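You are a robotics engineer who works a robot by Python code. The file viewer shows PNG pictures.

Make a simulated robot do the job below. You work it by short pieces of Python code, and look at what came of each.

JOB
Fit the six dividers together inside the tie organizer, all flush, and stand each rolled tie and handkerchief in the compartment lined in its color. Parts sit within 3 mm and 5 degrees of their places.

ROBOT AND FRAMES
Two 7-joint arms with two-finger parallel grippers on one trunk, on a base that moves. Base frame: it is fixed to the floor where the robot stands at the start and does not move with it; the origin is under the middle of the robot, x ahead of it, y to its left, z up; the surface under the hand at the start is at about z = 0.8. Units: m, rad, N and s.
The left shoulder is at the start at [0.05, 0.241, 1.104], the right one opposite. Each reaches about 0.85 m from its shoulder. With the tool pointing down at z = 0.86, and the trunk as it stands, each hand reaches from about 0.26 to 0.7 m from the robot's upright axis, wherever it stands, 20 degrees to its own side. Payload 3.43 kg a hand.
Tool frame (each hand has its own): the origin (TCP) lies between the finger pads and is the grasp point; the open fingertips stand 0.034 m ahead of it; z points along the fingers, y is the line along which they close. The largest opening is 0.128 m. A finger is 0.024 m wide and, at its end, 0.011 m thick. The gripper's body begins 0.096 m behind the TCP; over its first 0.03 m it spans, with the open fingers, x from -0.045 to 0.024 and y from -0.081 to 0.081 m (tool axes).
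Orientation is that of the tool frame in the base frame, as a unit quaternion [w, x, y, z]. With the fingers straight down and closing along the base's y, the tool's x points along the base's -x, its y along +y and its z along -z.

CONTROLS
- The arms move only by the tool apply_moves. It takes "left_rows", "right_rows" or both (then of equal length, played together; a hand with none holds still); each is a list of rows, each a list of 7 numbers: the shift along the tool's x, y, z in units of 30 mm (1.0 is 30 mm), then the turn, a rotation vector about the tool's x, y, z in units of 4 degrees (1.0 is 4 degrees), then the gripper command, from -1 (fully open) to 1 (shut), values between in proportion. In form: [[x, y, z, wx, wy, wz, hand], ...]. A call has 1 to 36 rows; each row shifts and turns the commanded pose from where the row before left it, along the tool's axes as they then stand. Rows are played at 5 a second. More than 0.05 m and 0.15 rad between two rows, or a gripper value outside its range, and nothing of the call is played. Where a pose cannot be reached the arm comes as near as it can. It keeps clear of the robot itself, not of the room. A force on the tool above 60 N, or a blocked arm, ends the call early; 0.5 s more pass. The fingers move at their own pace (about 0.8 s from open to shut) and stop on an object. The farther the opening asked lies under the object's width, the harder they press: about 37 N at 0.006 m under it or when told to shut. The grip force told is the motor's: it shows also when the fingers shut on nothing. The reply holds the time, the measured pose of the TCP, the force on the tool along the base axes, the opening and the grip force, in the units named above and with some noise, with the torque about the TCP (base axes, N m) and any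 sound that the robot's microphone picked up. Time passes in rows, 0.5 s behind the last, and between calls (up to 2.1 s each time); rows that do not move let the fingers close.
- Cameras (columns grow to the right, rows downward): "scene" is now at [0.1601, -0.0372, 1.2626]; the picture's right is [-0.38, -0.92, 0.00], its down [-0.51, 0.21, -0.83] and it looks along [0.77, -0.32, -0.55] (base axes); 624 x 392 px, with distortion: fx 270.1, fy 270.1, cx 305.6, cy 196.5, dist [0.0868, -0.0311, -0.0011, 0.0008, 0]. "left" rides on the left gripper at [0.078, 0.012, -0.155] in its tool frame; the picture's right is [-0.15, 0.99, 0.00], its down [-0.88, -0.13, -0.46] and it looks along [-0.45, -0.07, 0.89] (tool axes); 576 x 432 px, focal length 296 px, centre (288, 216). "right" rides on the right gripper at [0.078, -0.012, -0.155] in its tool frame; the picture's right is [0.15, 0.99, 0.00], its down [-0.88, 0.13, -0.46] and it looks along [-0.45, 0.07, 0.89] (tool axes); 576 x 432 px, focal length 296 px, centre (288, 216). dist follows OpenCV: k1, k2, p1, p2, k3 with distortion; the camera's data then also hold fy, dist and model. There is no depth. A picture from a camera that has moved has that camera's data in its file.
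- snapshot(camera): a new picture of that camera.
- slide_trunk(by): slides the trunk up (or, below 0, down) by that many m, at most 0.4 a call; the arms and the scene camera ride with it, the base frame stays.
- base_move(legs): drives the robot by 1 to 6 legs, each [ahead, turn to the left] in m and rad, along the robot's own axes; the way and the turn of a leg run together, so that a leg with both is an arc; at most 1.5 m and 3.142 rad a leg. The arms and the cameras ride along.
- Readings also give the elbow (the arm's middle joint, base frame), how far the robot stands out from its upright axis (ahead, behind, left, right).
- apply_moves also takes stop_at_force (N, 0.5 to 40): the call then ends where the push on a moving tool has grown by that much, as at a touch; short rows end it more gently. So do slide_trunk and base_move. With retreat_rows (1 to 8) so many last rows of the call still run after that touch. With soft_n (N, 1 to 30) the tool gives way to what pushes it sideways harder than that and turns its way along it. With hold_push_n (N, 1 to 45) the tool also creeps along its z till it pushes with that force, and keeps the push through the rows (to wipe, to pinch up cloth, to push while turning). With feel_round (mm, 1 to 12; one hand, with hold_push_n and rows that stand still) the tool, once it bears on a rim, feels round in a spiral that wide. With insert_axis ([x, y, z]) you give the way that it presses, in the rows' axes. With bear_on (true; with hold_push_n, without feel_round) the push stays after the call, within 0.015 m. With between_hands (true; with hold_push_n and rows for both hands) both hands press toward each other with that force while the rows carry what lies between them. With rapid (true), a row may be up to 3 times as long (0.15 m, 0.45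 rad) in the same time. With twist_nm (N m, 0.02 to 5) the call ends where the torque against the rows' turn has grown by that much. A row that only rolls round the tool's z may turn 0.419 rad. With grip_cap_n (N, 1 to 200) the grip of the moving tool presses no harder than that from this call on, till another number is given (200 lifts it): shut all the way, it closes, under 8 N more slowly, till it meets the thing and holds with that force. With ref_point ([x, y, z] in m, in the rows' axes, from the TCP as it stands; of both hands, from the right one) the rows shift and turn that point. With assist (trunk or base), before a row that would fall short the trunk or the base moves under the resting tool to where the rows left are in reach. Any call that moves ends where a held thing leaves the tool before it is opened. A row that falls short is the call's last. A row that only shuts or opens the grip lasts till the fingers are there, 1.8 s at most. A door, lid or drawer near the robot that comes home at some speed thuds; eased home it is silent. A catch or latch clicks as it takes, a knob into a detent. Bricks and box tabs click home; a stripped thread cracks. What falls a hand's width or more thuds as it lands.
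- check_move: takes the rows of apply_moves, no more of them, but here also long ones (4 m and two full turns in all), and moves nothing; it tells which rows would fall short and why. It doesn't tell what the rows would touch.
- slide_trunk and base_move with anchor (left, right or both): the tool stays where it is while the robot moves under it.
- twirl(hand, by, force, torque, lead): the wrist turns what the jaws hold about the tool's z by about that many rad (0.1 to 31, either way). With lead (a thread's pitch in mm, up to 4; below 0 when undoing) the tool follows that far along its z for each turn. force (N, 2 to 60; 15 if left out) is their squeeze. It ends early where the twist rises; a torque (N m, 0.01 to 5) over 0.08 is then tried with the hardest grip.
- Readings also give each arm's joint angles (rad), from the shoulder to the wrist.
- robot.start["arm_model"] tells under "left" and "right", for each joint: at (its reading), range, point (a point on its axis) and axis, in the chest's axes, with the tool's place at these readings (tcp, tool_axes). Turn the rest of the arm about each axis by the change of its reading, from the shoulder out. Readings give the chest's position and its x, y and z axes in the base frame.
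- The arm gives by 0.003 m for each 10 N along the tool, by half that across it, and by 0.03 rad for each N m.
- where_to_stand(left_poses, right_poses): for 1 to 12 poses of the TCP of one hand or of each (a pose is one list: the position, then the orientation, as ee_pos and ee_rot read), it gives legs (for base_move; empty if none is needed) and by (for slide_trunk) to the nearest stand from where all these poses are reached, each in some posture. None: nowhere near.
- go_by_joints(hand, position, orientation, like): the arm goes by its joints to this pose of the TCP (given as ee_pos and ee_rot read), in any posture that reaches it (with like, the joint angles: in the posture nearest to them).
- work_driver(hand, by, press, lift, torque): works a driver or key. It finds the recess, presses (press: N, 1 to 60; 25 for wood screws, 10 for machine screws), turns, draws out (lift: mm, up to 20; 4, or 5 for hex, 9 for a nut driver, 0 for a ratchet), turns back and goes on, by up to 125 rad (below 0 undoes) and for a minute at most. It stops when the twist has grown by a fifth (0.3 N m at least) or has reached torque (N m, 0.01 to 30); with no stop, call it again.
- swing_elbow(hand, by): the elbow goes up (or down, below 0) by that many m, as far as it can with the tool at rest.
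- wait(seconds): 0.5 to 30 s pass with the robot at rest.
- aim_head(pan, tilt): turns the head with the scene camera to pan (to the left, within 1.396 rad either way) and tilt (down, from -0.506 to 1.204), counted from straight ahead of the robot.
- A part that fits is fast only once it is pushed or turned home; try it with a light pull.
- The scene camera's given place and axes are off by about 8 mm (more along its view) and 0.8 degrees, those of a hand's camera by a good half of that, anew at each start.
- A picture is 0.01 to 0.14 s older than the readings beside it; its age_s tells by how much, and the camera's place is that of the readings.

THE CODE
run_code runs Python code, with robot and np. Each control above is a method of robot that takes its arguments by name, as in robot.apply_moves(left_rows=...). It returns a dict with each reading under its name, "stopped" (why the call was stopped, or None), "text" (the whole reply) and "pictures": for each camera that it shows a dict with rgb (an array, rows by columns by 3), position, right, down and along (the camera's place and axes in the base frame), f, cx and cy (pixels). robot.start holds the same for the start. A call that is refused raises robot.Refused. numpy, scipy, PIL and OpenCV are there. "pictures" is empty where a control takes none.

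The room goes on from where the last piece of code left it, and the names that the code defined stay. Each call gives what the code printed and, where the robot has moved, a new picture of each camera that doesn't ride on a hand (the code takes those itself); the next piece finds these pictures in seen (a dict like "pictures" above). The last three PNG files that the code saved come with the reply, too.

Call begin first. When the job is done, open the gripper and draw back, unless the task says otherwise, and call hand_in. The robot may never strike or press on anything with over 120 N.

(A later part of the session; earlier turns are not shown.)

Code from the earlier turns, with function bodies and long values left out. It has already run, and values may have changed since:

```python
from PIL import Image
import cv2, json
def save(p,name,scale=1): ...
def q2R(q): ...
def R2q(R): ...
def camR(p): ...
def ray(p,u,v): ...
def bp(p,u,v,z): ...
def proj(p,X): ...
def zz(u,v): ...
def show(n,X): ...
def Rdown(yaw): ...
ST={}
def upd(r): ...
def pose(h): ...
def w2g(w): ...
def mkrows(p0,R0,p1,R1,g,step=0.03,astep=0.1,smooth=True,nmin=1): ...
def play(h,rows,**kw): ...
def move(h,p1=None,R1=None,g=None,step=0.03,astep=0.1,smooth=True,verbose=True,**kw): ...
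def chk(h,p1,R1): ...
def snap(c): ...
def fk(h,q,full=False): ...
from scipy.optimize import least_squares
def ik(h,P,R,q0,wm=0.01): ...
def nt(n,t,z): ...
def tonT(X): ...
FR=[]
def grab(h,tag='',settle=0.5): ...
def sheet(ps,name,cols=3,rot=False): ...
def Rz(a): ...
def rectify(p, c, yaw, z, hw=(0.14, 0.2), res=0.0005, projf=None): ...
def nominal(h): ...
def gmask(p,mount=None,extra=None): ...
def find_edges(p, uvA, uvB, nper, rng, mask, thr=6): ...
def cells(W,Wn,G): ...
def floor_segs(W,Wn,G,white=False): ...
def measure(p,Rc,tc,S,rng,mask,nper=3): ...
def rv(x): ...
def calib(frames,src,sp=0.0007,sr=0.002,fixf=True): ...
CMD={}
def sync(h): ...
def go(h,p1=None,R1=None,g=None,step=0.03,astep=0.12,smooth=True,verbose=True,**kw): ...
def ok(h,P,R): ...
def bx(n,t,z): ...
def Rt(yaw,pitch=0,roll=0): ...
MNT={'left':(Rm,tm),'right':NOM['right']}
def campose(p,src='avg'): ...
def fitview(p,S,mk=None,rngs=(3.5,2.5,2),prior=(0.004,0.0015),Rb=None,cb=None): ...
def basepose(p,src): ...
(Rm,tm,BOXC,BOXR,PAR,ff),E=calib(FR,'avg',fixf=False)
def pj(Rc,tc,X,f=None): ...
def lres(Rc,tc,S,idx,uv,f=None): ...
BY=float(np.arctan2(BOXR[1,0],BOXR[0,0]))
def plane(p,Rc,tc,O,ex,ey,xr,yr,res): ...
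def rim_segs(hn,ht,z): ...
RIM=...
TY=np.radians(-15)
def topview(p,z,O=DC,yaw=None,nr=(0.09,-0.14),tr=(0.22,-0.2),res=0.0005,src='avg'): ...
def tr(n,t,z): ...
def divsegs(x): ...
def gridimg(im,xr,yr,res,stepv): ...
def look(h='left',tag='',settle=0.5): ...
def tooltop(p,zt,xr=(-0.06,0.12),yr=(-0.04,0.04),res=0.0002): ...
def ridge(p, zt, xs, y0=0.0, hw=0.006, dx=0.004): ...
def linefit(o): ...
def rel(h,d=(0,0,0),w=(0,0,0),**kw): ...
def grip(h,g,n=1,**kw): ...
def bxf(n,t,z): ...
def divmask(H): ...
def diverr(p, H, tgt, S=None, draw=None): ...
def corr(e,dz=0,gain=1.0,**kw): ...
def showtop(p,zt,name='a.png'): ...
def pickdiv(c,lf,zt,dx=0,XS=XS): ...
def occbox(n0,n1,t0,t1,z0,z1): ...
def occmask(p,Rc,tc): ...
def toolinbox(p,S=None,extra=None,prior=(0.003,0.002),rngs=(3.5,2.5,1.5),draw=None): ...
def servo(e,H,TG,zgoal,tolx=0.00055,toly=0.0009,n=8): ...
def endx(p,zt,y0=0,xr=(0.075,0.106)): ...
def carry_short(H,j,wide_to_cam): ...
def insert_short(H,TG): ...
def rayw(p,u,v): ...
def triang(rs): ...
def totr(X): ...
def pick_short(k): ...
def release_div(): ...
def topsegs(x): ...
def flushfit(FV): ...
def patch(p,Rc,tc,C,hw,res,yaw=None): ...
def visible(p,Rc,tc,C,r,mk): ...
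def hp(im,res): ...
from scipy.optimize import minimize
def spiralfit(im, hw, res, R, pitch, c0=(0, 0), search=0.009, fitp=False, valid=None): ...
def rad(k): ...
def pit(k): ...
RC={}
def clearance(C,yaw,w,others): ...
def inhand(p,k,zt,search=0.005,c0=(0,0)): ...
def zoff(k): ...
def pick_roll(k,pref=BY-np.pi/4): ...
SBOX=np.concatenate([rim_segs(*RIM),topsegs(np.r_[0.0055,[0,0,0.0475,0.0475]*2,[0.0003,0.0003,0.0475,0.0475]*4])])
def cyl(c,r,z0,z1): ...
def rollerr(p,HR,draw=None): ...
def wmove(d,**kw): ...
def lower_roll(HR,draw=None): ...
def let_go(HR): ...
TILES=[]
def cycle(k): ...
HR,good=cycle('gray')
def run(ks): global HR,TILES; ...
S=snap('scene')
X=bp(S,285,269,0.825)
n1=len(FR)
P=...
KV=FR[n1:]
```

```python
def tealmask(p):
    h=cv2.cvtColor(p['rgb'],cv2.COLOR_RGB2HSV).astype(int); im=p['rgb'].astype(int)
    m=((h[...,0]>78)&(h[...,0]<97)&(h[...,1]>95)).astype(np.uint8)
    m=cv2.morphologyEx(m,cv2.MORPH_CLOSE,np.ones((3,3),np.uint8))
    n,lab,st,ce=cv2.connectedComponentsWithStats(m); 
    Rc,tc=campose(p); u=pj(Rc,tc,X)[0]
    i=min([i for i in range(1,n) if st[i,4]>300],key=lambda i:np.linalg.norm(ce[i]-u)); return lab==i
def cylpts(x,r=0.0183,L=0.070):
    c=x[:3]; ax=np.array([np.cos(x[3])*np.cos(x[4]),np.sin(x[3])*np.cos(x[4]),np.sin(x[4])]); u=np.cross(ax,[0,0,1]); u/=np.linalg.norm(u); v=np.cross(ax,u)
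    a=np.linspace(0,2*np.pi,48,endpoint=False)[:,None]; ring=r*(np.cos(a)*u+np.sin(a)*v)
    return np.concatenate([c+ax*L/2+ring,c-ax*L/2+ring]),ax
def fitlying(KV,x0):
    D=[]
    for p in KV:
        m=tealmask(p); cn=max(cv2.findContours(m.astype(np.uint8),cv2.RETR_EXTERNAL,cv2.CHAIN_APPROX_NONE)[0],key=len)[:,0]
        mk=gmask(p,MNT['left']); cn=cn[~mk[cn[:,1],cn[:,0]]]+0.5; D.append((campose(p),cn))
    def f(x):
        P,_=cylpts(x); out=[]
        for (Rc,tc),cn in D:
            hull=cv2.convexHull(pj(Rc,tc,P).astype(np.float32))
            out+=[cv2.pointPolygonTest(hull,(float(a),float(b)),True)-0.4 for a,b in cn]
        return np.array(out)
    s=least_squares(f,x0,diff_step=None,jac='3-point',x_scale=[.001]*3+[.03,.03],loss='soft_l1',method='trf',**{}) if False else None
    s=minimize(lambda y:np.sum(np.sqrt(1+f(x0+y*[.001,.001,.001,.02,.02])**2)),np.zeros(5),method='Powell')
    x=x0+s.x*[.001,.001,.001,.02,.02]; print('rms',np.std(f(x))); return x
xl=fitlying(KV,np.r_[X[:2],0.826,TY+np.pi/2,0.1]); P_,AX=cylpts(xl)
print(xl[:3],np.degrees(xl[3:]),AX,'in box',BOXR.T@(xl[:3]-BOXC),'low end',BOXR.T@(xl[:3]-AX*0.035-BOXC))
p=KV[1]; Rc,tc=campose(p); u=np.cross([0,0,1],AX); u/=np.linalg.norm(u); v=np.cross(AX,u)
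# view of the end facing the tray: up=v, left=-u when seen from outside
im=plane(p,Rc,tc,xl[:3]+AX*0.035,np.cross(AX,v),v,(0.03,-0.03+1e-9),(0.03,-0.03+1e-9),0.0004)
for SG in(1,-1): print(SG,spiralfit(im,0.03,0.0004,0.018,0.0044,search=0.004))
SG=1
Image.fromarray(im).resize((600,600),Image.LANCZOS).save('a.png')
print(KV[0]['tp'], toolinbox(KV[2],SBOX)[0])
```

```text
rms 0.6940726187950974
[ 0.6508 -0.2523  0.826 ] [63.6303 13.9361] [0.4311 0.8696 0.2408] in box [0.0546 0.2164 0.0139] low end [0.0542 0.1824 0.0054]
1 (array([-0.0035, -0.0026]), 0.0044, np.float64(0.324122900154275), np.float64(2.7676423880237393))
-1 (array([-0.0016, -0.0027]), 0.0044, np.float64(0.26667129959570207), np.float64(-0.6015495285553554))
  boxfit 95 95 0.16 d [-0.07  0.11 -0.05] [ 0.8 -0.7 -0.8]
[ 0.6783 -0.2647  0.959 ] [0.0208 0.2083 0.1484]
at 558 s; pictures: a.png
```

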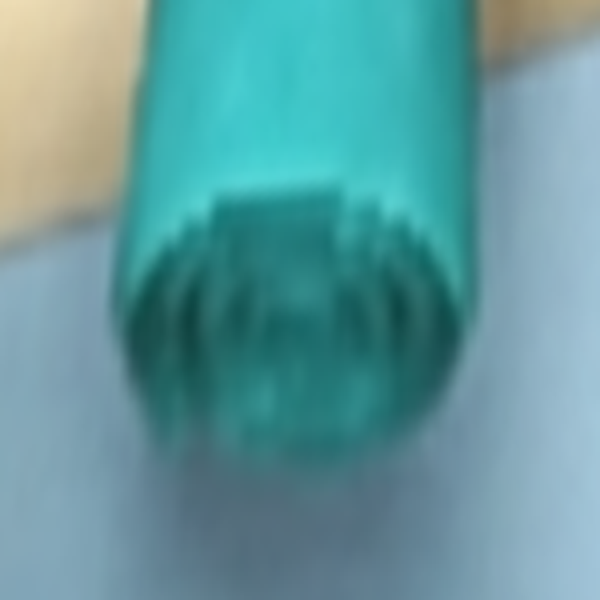

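```python
for q in FR:
    if q['tag']=='' and 0.036<q['w']<0.039: print(q['tp'],q['chest'],q['q'],q['w'])
R=Rt(BY-np.pi/2,-32); print(R[:,2]@BOXR[:,1])
P=bxf(0.048,0.275,0.098)
print(ok('left',P,R))
go('left',P+[0,0,0.04],R); look(); go('left',P,R,step=0.01,stop_at_force=5); p=look('left','fallen'); KV.append(p); print(ST['left_joint angles'])
save(p,'b.png',2)
Rc,tc=campose(p)
im=plane(p,Rc,tc,xl[:3]+AX*0.035,np.cross(AX,v),v,(0.03,-0.03+1e-9),(0.03,-0.03+1e-9),0.0004)
for SG in(1,-1): print(SG,spiralfit(im,0.03,0.0004,0.018,0.0044,search=0.004))
SG=1
Image.fromarray(im).resize((600,600),Image.LANCZOS).save('a.png')
```

```text
[ 0.6163 -0.1249  0.894 ] [0.1922, -0.0874, 1.1544] [0.942, 1.573, -1.047, 2.47, 1.492, -1.504, 0.637] 0.0371
[ 0.6173 -0.1253  0.9945] [0.1922, -0.0874, 1.1544] [1.152, 1.517, -0.805, 2.429, 1.826, -1.815, 0.679] 0.0371
[ 0.3828 -0.5149  0.9971] [0.1913, -0.0868, 1.1563] [1.653, -0.089, -1.426, 1.187, 1.588, -1.73, 1.025] 0.0371
[ 0.3886 -0.5136  0.9504] [0.1923, -0.0858, 1.1552] [1.592, -0.058, -1.492, 1.22, 1.566, -1.649, 1.021] 0.0371
[ 0.3858 -0.5151  0.9051] [0.1923, -0.0858, 1.1552] [1.511, -0.068, -1.536, 1.218, 1.504, -1.585, 1.028] 0.0371
[ 0.3871 -0.5139  0.9045] [0.1923, -0.0858, 1.1552] [1.51, -0.061, -1.536, 1.222, 1.503, -1.585, 1.025] 0.0371
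[ 0.3868 -0.5138  0.896 ] [0.1923, -0.0858, 1.1552] [1.497, -0.061, -1.543, 1.22, 1.491, -1.574, 1.023] 0.0371
[ 0.6379 -0.0495  0.8953] [0.1921, -0.0873, 1.1528] [1.354, 1.918, -1.496, 2.51, 1.517, -1.443, 0.339] 0.0373
[ 0.6346 -0.0495  0.9938] [0.1911, -0.0869, 1.1576] [1.564, 1.901, -1.227, 2.492, 1.836, -1.768, 0.36] 0.0373
[ 0.5063 -0.5721  0.9971] [0.1919, -0.0875, 1.1586] [1.655, -0.117, -1.419, 0.677, 1.511, -1.719, 0.538] 0.0373
[ 0.5064 -0.5708  0.9551] [0.1919, -0.0875, 1.1586] [1.581, -0.113, -1.436, 0.689, 1.473, -1.669, 0.541] 0.0373
[ 0.5047 -0.5725  0.9043] [0.1919, -0.0875, 1.1586] [1.492, -0.119, -1.456, 0.684, 1.424, -1.593, 0.539] 0.0373
[ 0.5063 -0.5746  0.9049] [0.1919, -0.0875, 1.1586] [1.492, -0.124, -1.454, 0.67, 1.422, -1.592, 0.531] 0.0373
[ 0.5076 -0.5746  0.9054] [0.1919, -0.0875, 1.1586] [1.494, -0.122, -1.454, 0.67, 1.422, -1.593, 0.531] 0.0373
[ 0.5064 -0.573   0.9041] [0.1919, -0.0875, 1.1586] [1.491, -0.115, -1.454, 0.686, 1.422, -1.593, 0.539] 0.0373
[ 0.5055 -0.5726  0.8984] [0.1919, -0.0875, 1.1586] [1.48, -0.117, -1.454, 0.684, 1.414, -1.585, 0.538] 0.0373
[ 0.6781 -0.1649  0.8921] [0.1917, -0.0875, 1.1547] [1.246, 1.456, -1.321, 2.204, 1.499, -1.534, 0.658] 0.0372
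[ 0.6772 -0.1631  0.9971] [0.1917, -0.0875, 1.1547] [1.424, 1.419, -1.127, 2.175, 1.726, -1.827, 0.682] 0.0372
-0.529919264233205
True
left at [ 0.6712 -0.1975  0.9473] err mm [ 1.  -0.9 -2.8] deg [-0.26 -0.05  0.02] F [-0.3, -0.4, -0.5] w 0.0001
left at [ 0.6703 -0.1949  0.912 ] err mm [0.1 1.7 1.9] deg [-0.1  -0.08  0.01] F [0.6, -0.2, -0.1] w 0.0001
[1.162, 1.742, -1.36, 2.173, 1.899, -0.932, -0.761]
1 (array([-0.0016, -0.0015]), 0.0044, np.float64(0.4579408562938906), np.float64(-1.1235197552611291))
-1 (array([-0.0027, -0.0022]), 0.0044, np.float64(0.33548377067519014), np.float64(-3.1167011417594304))
at 563 s; pictures: scene, b.png, a.png
```

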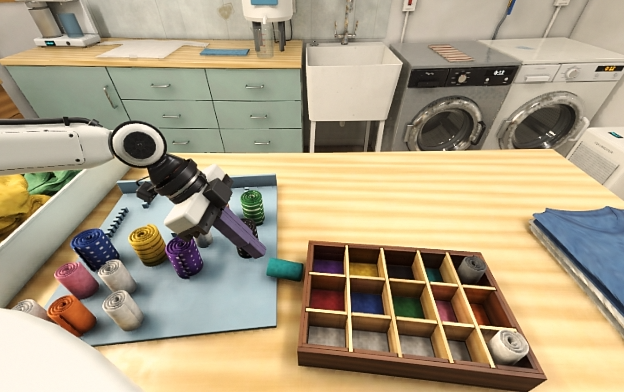

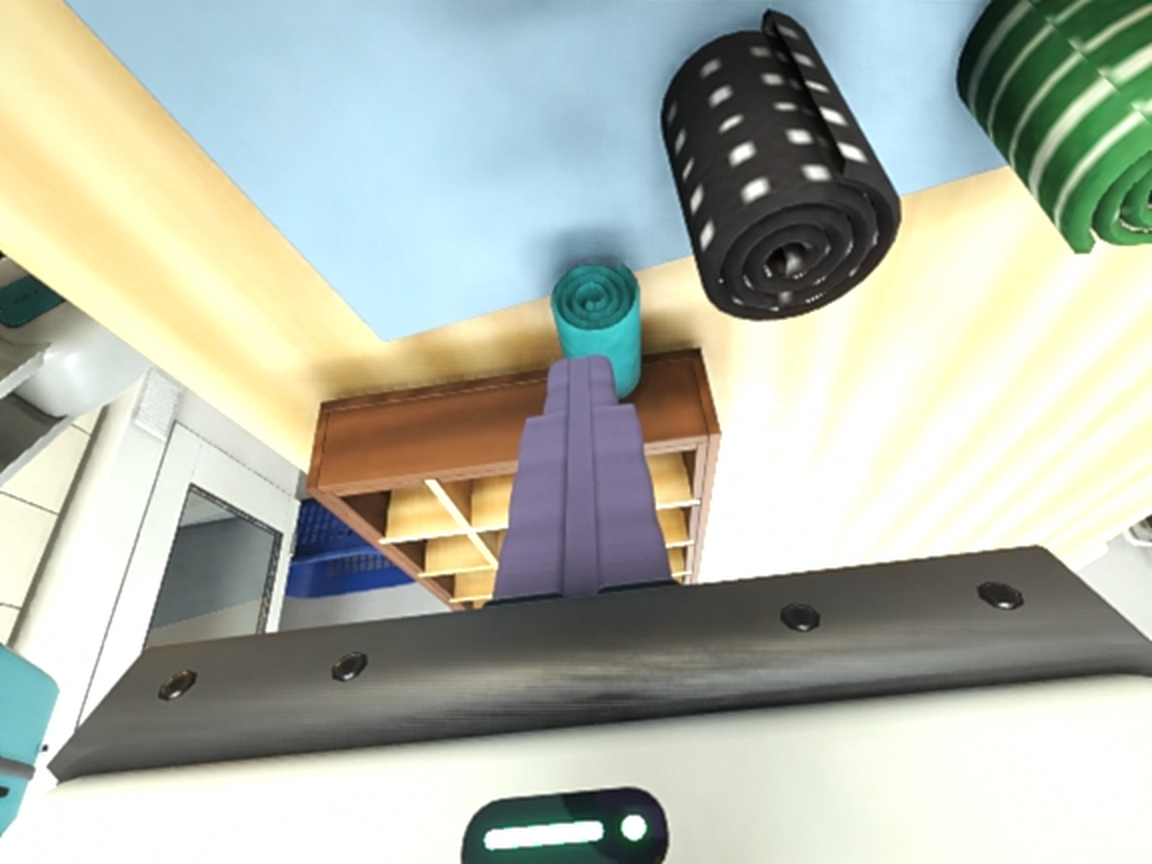

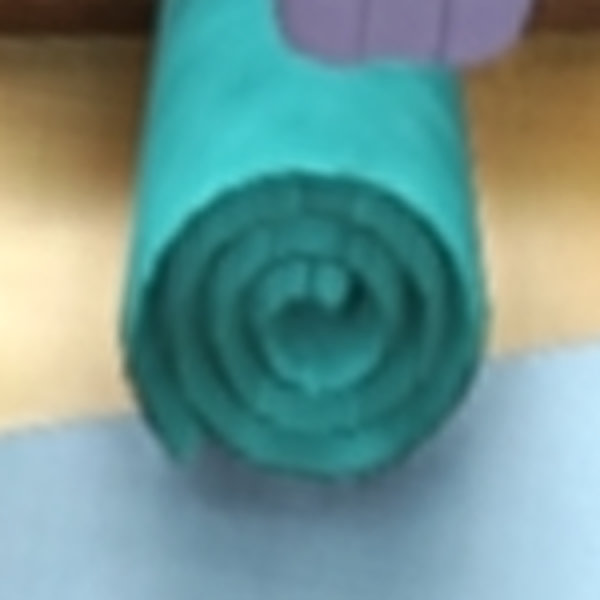

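```python
xl=fitlying(KV,xl); P_,AX=cylpts(xl); print(xl[:3],np.degrees(xl[3:]))
ALPHA=25; yawp=xl[3]-np.pi
Rp=Rt(yawp,-ALPHA); Gp=xl[:3]+AX*0.010; Pp=Gp-Rp[:,2]*0.022
print(Rp,Pp,'tip corner z',min((Pp+Rp@[x_,0,0.034])[2] for x_ in(-.012,.012)))
def cyl_clear(Pt,Rt_,pts,C,r):
    W=Pt+np.array(pts)@Rt_.T; d=np.hypot(W[:,0]-C[0],W[:,1]-C[1])-r; h=W[:,2]-C[2]
    return np.min(np.where((d>0)&(h>0),np.hypot(d,h),np.maximum(d,h)))
def handpts(w):
    P=[[x,s*(w/2+t),z] for x in(-.012,.012) for s in(1,-1) for z in np.arange(-0.096,0.035,0.005) for t in(0,0.011 if z>-0.012 else 0.016)]
    P+=[[x,y,z] for x in(-.045,.024) for y in np.arange(-.1,.101,.01) for z in(-.096,-.126,-.16)]
    P+=[[0.078+a,0.01+b,-0.155+c] for a in(-.025,.025) for b in(-.025,.025) for c in(-.03,.02)]
    return P
for o in['black','purple','green','w5']: print(o,cyl_clear(Pp,Rp,handpts(0.054),RC[o],rad(o)+0.003))
BETA=90-np.degrees(xl[4])-ALPHA; print(BETA)
STAND=bxf(0.21,0.08,0); STAND[2]=0.800
Rs=Rt(BY-np.pi,BETA); FOOT=Rp.T@(xl[:3]-AX*0.035-Pp); print('foot in tool',FOOT,'axis after',Rs@Rp.T@AX)
Ps=STAND-Rs@FOOT; print(Ps)
print(chk('left',Ps,Rs)['text'])
look(); go('left',Pp-Rp[:,2]*0.06,Rp,g=w2g(0.054),step=0.012,stop_at_force=5); p=look('left','fallen')
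im=cv2.resize(p['rgb'],None,fx=2.5,fy=2.5,interpolation=cv2.INTER_CUBIC); Rc,tc=campose(p)
for u_ in pj(Rc,tc,P_): cv2.circle(im,tuple((u_*2.5).round().astype(int)),1,(255,0,0),-1)
Image.fromarray(im).save('a.png')
```

```text
rms 0.7431104342048642
[ 0.6508 -0.2523  0.8258] [63.7583 13.6987]
[[ 0.4007  0.8969 -0.1869]
 [ 0.8129 -0.4422 -0.3791]
 [-0.4226  0.     -0.9063]] [ 0.6592 -0.2353  0.8481] tip corner z 0.8122506636166721
black 0.01627631449372424
purple 0.042781000091694006
green 0.05048203667047158
w5 0.05346309588627737
51.30133561457373
foot in tool [-0.0351 -0.      0.0501] axis after [ 0. -0.  1.]
[ 0.7166 -0.435   0.8588]
every row is in reach
left at [ 0.671  -0.2142  0.9015] err mm [ 0.6 -1.7 -1. ] deg [ 0.13  0.51 -0.07] F [0.2, 0.0, -0.7] w 0.0538
at 566 s; pictures: scene, a.png
```

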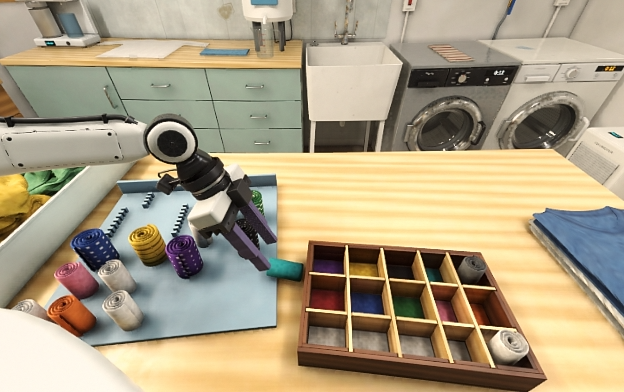

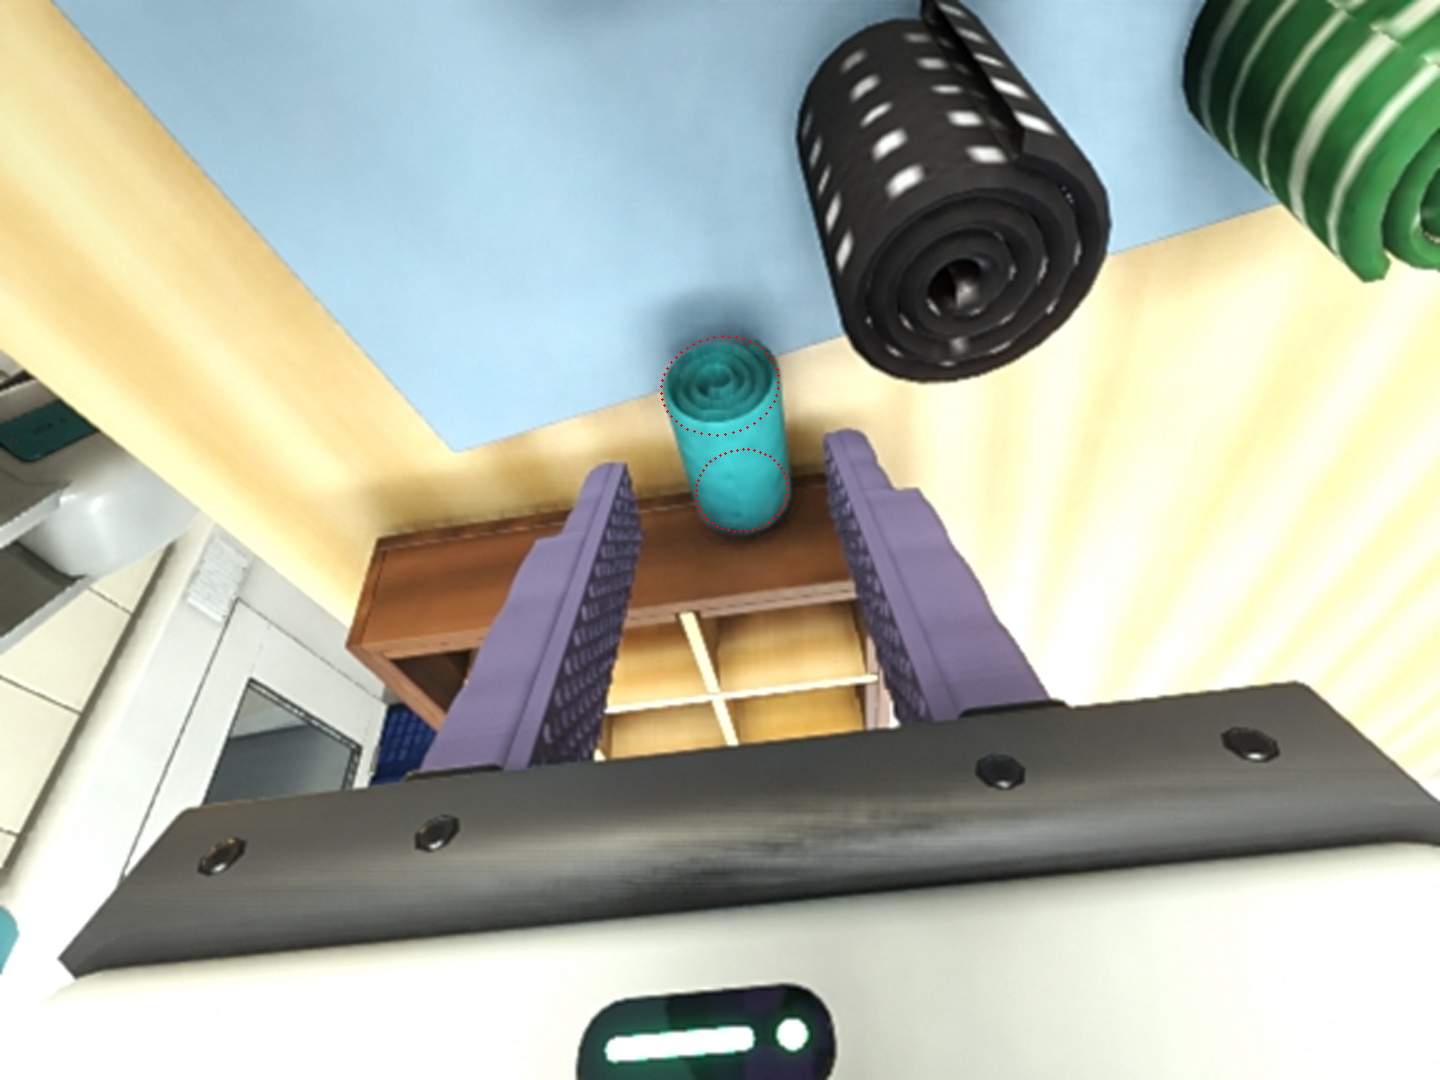

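```python
KV.append(p)
# table height from the organizer's foot line on its tray-side wall
for q in KV[-2:]:
    toolinbox(q,SBOX)
ims=[gridimg(plane(q,q['Rcb'],q['tcb'],[0,RIM[1],0],[1,0,0],[0,0,1],(0.115,-0.115),(0.055,-0.025),0.00016),(0.115,-0.115),(0.055,-0.025),0.00016,0.01) for q in KV[-2:]]
sheet(ims,'b.png',cols=1)
rows=[]
for tilt,dz,da in[(13.7,0,0),(9,0.0005,0.0005),(4.5,0.001,0.001)]:
    x_=xl.copy(); x_[4]=np.radians(tilt); x_[2]+=dz; x_[:3]+=AX*da; PP,_=cylpts(x_)
    for q in KV:
        Rc,tc=campose(q); c0=pj(Rc,tc,xl[:3])[0].round().astype(int)
        im=cv2.resize(q['rgb'][c0[1]-50:c0[1]+50,c0[0]-50:c0[0]+50],None,fx=3.5,fy=3.5,interpolation=cv2.INTER_CUBIC)
        for u_ in pj(Rc,tc,PP): cv2.circle(im,tuple(((u_-c0+50)*3.5).round().astype(int)),1,(255,0,0),-1)
        rows.append(im)
sheet(rows,'a.png',cols=5)
```

```text
boxfit 21 21 0.16 d [ 0.1  -0.09 -0.03] [ 0.4 -2.4  0.1]
  boxfit 16 16 0.08 d [0.15 0.17 0.07] [ 0.  -1.3 -0.4]
at 566 s; pictures: b.png, a.png
```

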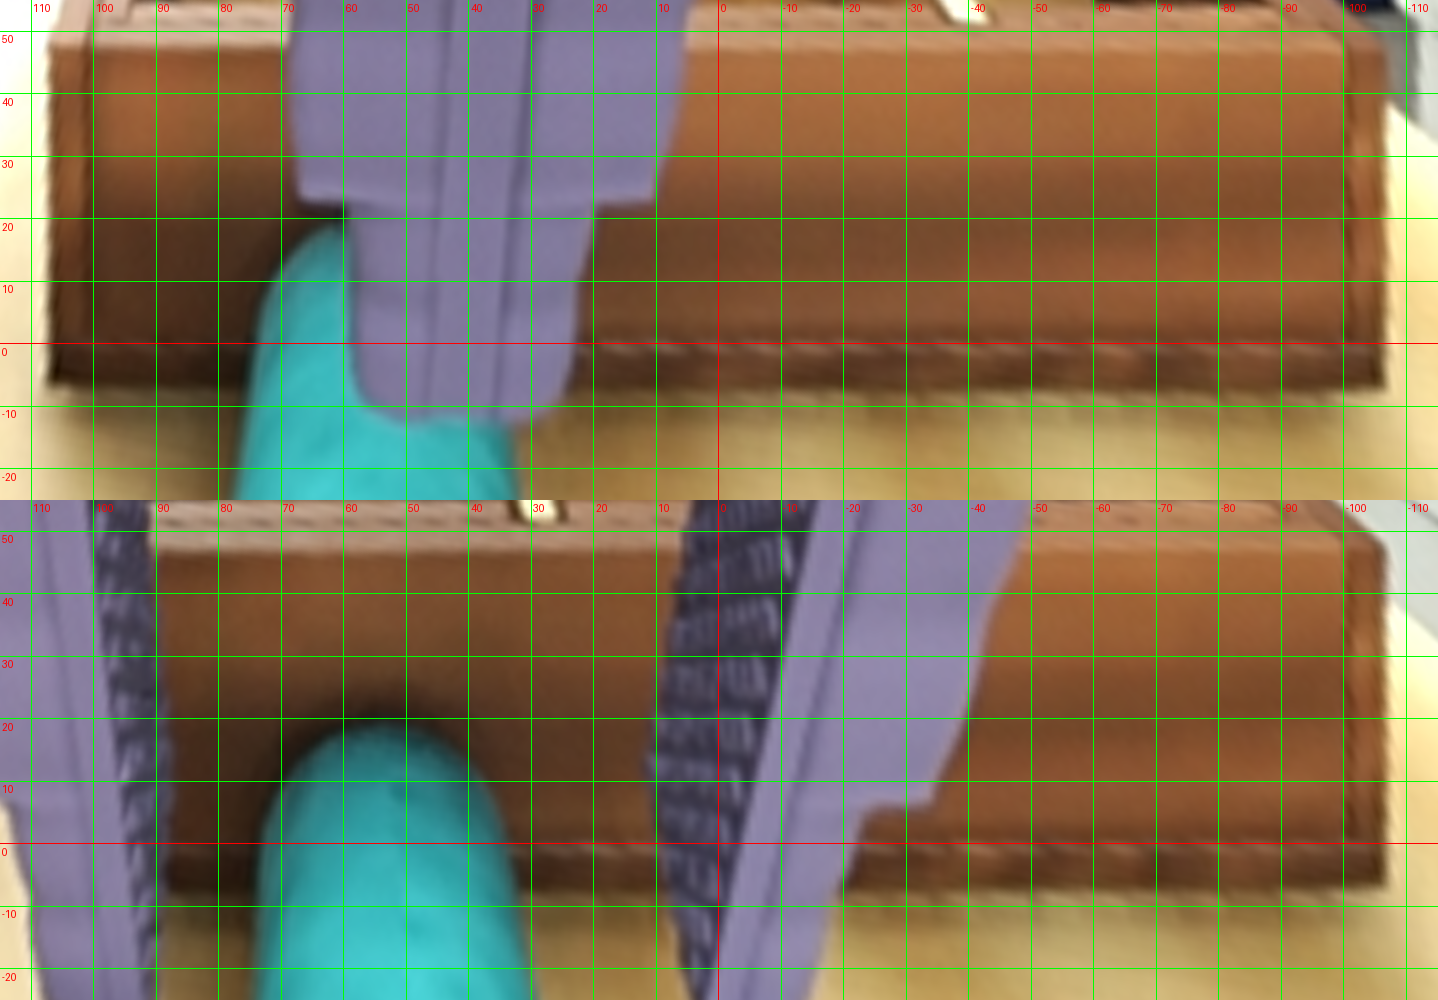

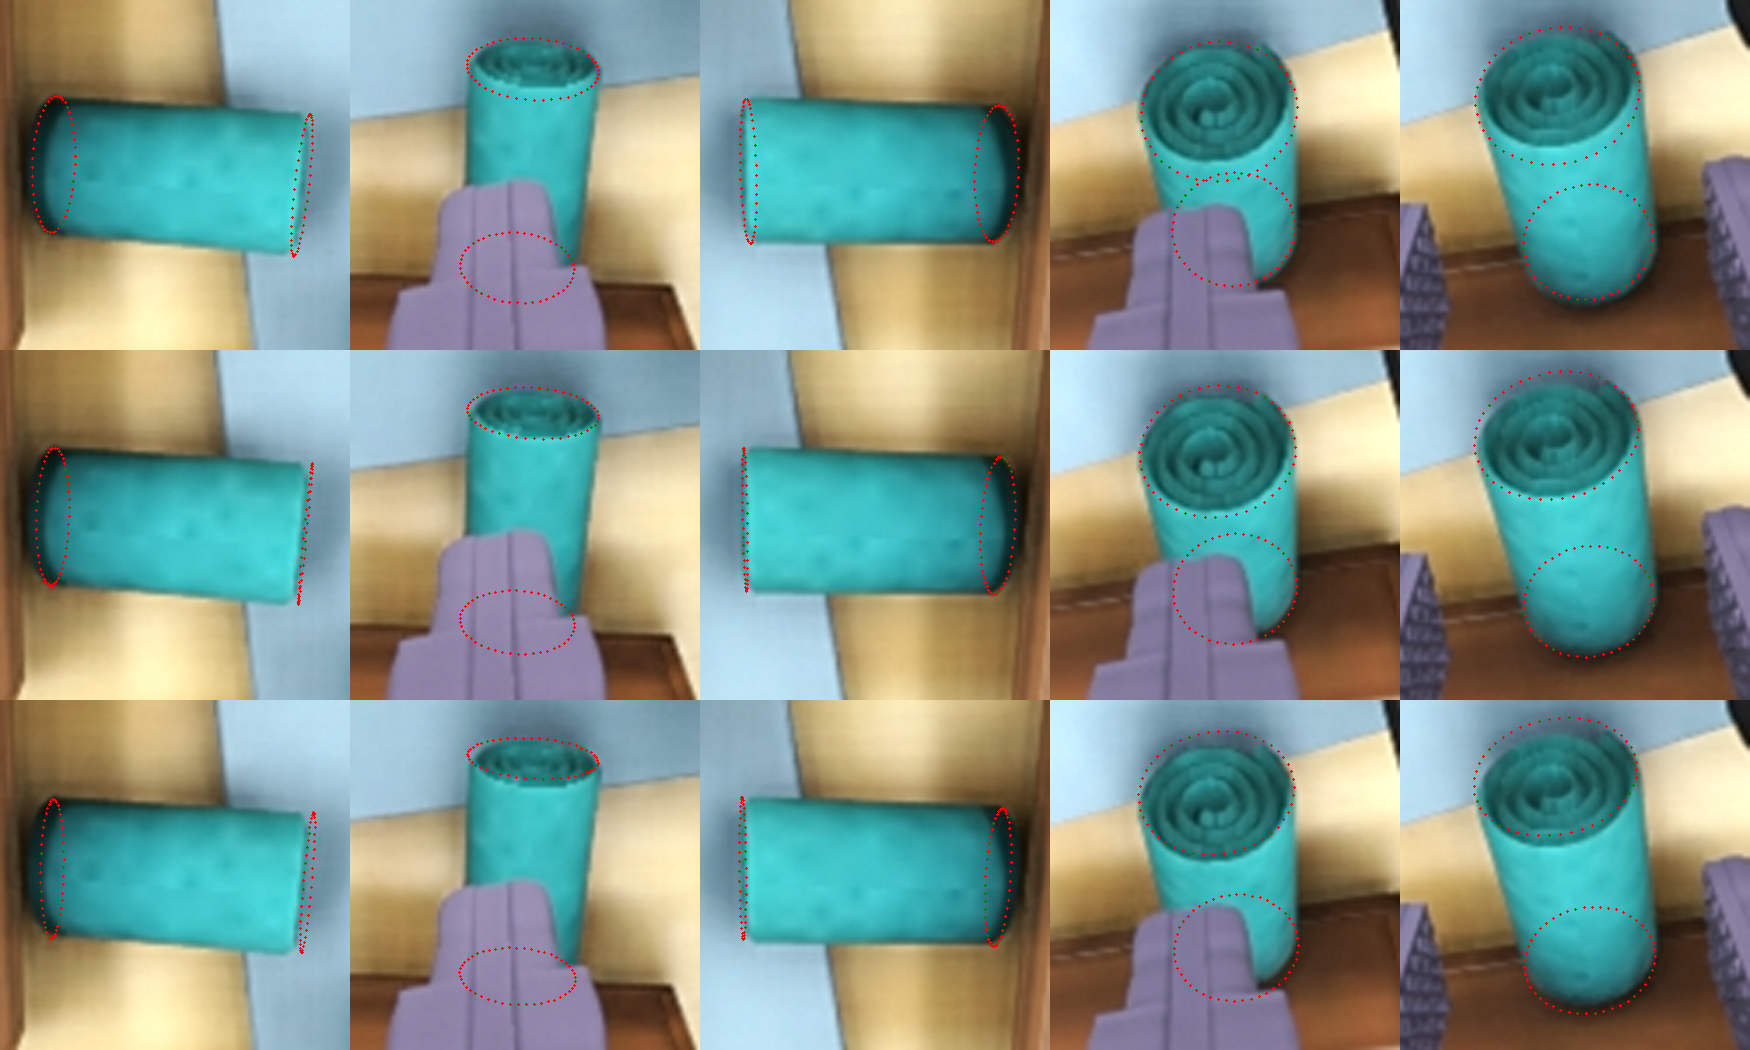

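```python
xl[:3]-=AX*0.002; xl[2]=0.827; xl[4]=np.radians(4.7); P_,AX=cylpts(xl)
ALPHA=32; Rp=Rt(yawp,-ALPHA); Gp=xl[:3]+AX*0.008; Pp=Gp-Rp[:,2]*0.023
print(Pp,'tip corner z',min((Pp+Rp@[x_,0,0.034])[2] for x_ in(-.012,.012)))
for o in['black','purple','green','w5']: print(o,cyl_clear(Pp,Rp,handpts(0.054),RC[o],rad(o)+0.003))
BETA=90-4.7-ALPHA; STAND[2]=0.805
Rs=Rt(BY-np.pi,BETA)
go('left',Pp-Rp[:,2]*0.035,Rp,step=0.008,stop_at_force=4); look()
r=go('left',Pp,Rp,step=0.004,stop_at_force=4); p=look('left','fallen'); print(CMD['left'][0]-Pp)
im=cv2.resize(p['rgb'],None,fx=2.5,fy=2.5,interpolation=cv2.INTER_CUBIC); Rc,tc=campose(p)
for u_ in pj(Rc,tc,P_): cv2.circle(im,tuple((u_*2.5).round().astype(int)),1,(255,0,0),-1)
Image.fromarray(im).save('a.png')
```

```text
[ 0.6589 -0.236   0.8472] tip corner z 0.8119679478405212
black 0.009882450036812731
purple 0.022104503173146516
green 0.04213339660563836
w5 0.03413643516229154
left at [ 0.6674 -0.2196  0.8761] err mm [ 0.3 -0.3 -0.7] deg [-0.11 -0.36 -0.01] F [-0.4, 0.1, 0.2] w 0.0538
left at [ 0.6576 -0.2362  0.8467] err mm [-1.3 -0.2 -0.5] deg [-0.08  0.21 -0.09] F [0.4, 0.3, 0.4] w 0.0538
[-0.0007 -0.0003 -0.0002]
at 571 s; pictures: scene, a.png
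```

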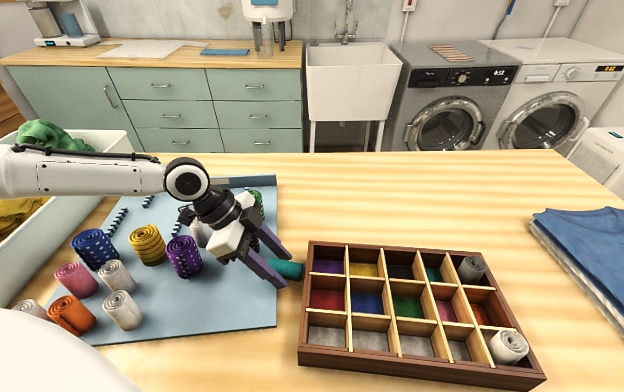

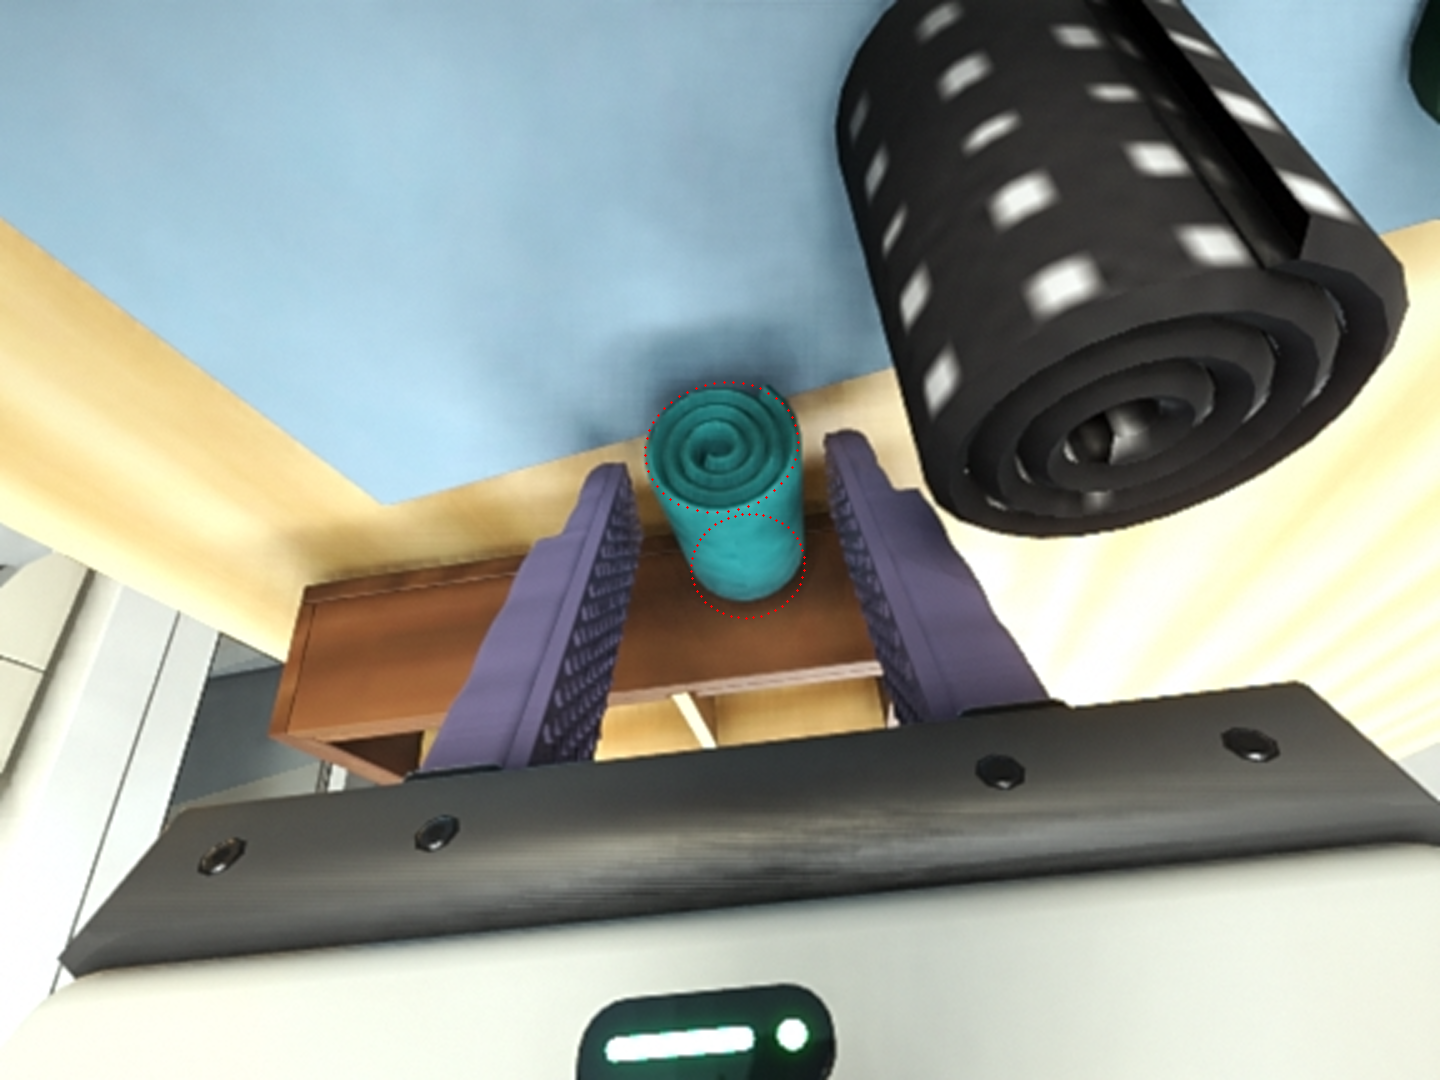

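```python
class Lost(Exception): pass
def carry(P=None,R=None,step=0.015,astep=0.06,**kw):
    r=go('left',P,R,step=step,astep=astep,verbose=False,**kw)
    if r['stopped']:
        print(r['text']); raise Lost(r['stopped'])
    return r
grip('left',w2g(0.043),1,grip_cap_n=200)
grip('left',1.0,2)
pA=look(); P,R=CMD['left']; FOOT=R.T@(xl[:3]-AX*0.035-P); AXT=R.T@AX
carry(P+[0,0,0.015]+AX*0.002,step=0.004); pB=look()
carry(CMD['left'][0]+[0,0,0.05],step=0.01); pC=look(); print(ST['left_grip_width'],ST['left_grip_force'])
def crop(q): return cv2.resize(q['rgb'][130:270,220:360],None,fx=4,fy=4,interpolation=cv2.INTER_CUBIC)
sheet([crop(q) for q in(pA,pB,pC)],'a.png')
```

```text
grip w 0.0428 F 0.1 [-0.7, 0.9, 0.8] [0.0, 0.01, 0.01]
grip w 0.0363 F 37.2 [-1.1, -0.2, -0.1] [0.0, -0.01, 0.0]
0.0363 37.2
at 577 s; pictures: scene, a.png
```

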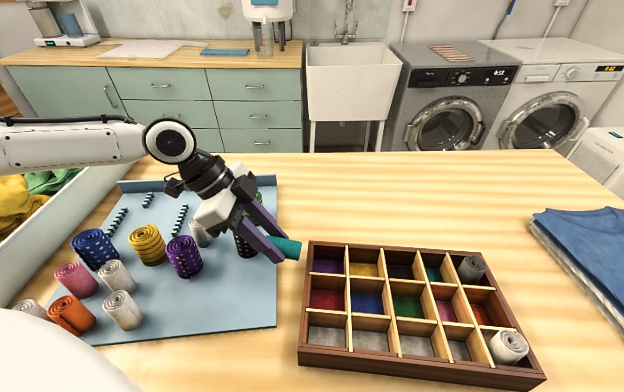

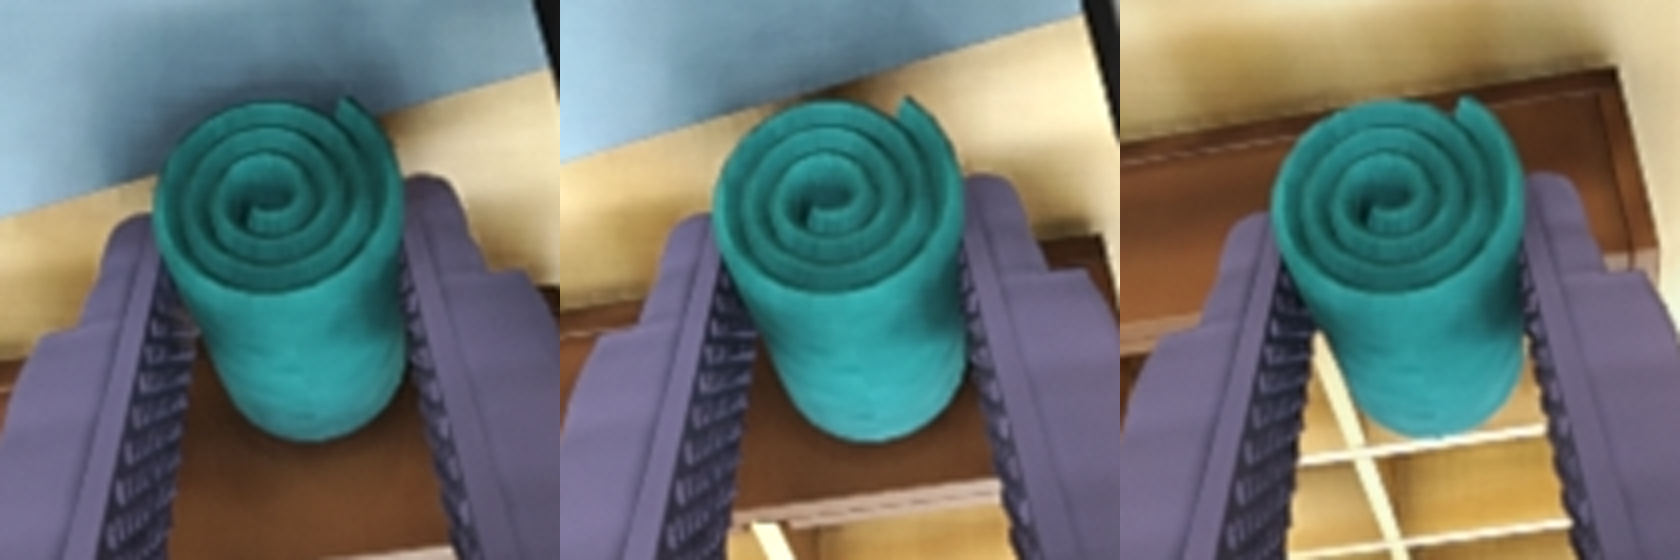

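```python
P,R=CMD['left']
carry([P[0],P[1],0.935],step=0.01)
carry(bxf(0.19,0.13,0.935-BOXC[2]),Rt(BY-np.radians(110),-10))
pB=look()
Ps=STAND-Rs@FOOT; print(Ps,Rs@AXT)
carry([Ps[0],Ps[1],0.90],Rt(BY-np.pi,10))
print(chk('left',Ps+[0,0,0.025],Rs)['text'])
carry(Ps+[0,0,0.025],Rs); pC=look(); print(ST['left_joint angles'],ST['left_elbow'],CMD['left'][0])
sheet([crop(q) for q in(pA,pB,pC)],'a.png')
S=snap('scene'); u_=proj(S,STAND+[0,0,0.05])[0]; print(u_)
Image.fromarray(S['rgb']).crop((int(u_[0])-70,int(u_[1])-60,int(u_[0])+70,int(u_[1])+50)).resize((1120,880),Image.LANCZOS).save('b.png')
```

```text
[ 0.7158 -0.4339  0.8612] [-0.0009  0.0014  1.    ]
every row is in reach
[1.429, 0.634, -1.806, 1.838, 0.471, -1.557, -1.23] [0.7032, -0.115, 1.1175] [ 0.7154 -0.4333  0.8878]
[349.6437 211.4263]
at 590 s; pictures: scene, a.png, b.png
```

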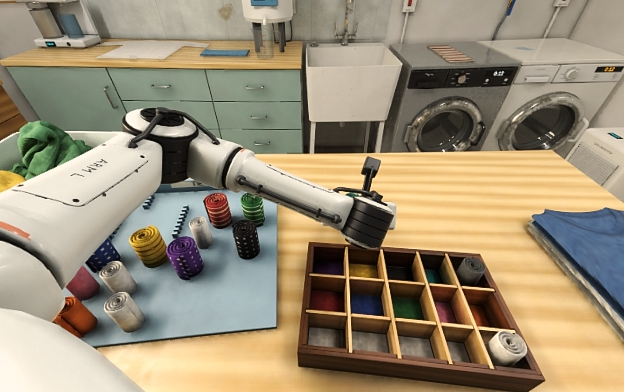

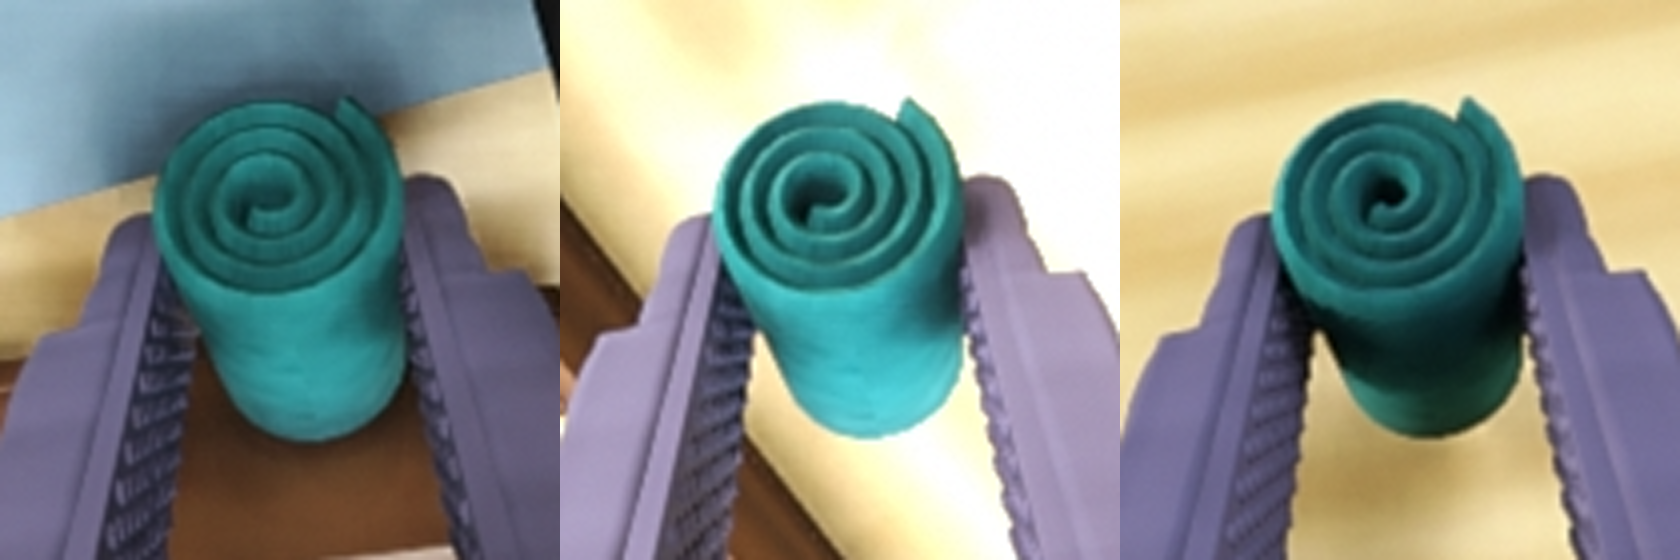

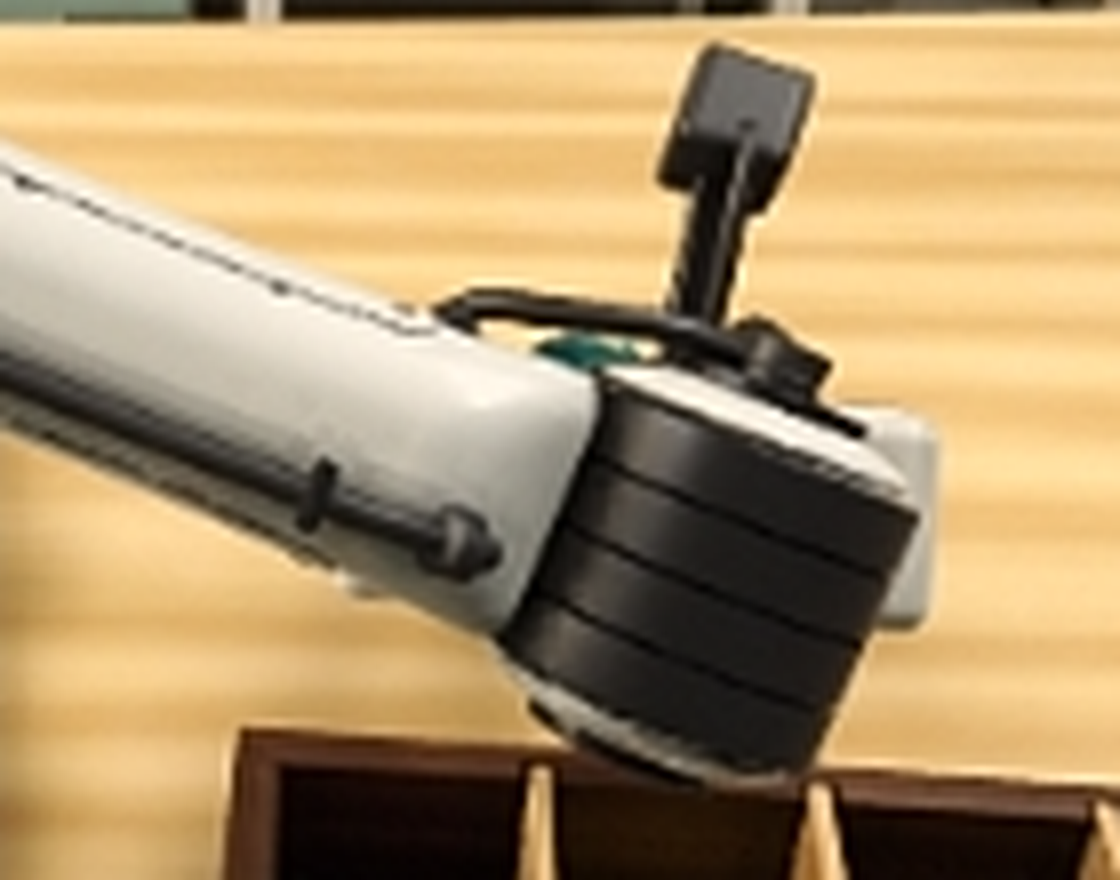

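```python
r=go('left',Ps+[0,0,0.007],Rs,step=0.004,stop_at_force=3); look()
if not r['stopped']:
    r=go('left',Ps+[0,0,-0.008],Rs,step=0.001,smooth=False,stop_at_force=2.5)
pB=look(); print(CMD['left'][0]-Ps,ST['left_contact_force'])
if r['stopped']:
    grip('left',w2g(0.042),2); wait=upd(robot.wait(seconds=1)); pC=look()
    grip('left',w2g(0.062),1)
    rel('left',(0,0,-0.05),step=0.008,stop_at_force=4); pD=look()
    sheet([crop(q) for q in(pB,pC)]+[cv2.resize(pD['rgb'][60:200,220:360],None,fx=4,fy=4,interpolation=cv2.INTER_CUBIC)],'a.png')
```

```text
left at [ 0.7153 -0.4331  0.8681] err mm [-0.5  0.8 -0.1] deg [-0.05  0.08 -0.06] F [0.6, 0.4, -0.5] w 0.0363
STOPPED: stopped in row 15 (left hand): the force on the tool changed by as much as was asked; the commanded pose now lies on the row's line, as far along as the tool got
left at [ 0.7146 -0.4341  0.8571] err mm [-1.2 -0.2  3.9] deg [ 0.32 -0.16 -0.12] F [0.0, -0.5, 1.5] w 0.0363
[-0.0007 -0.0003 -0.0044] [-0.1, 0.6, -0.5]
grip w 0.0421 F 0.1 [0.1, -0.2, -0.2] [-0.03, 0.03, 0.04]
grip w 0.0622 F 0.1 [-0.2, -0.1, -0.7] [-0.04, 0.0, 0.01]
left at [ 0.678  -0.4154  0.8867] err mm [-0.8  1.5  0.1] deg [-0.01  0.05 -0.02] F [-0.4, 0.4, 0.5] w 0.0622
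at 602 s; pictures: scene, a.png
```

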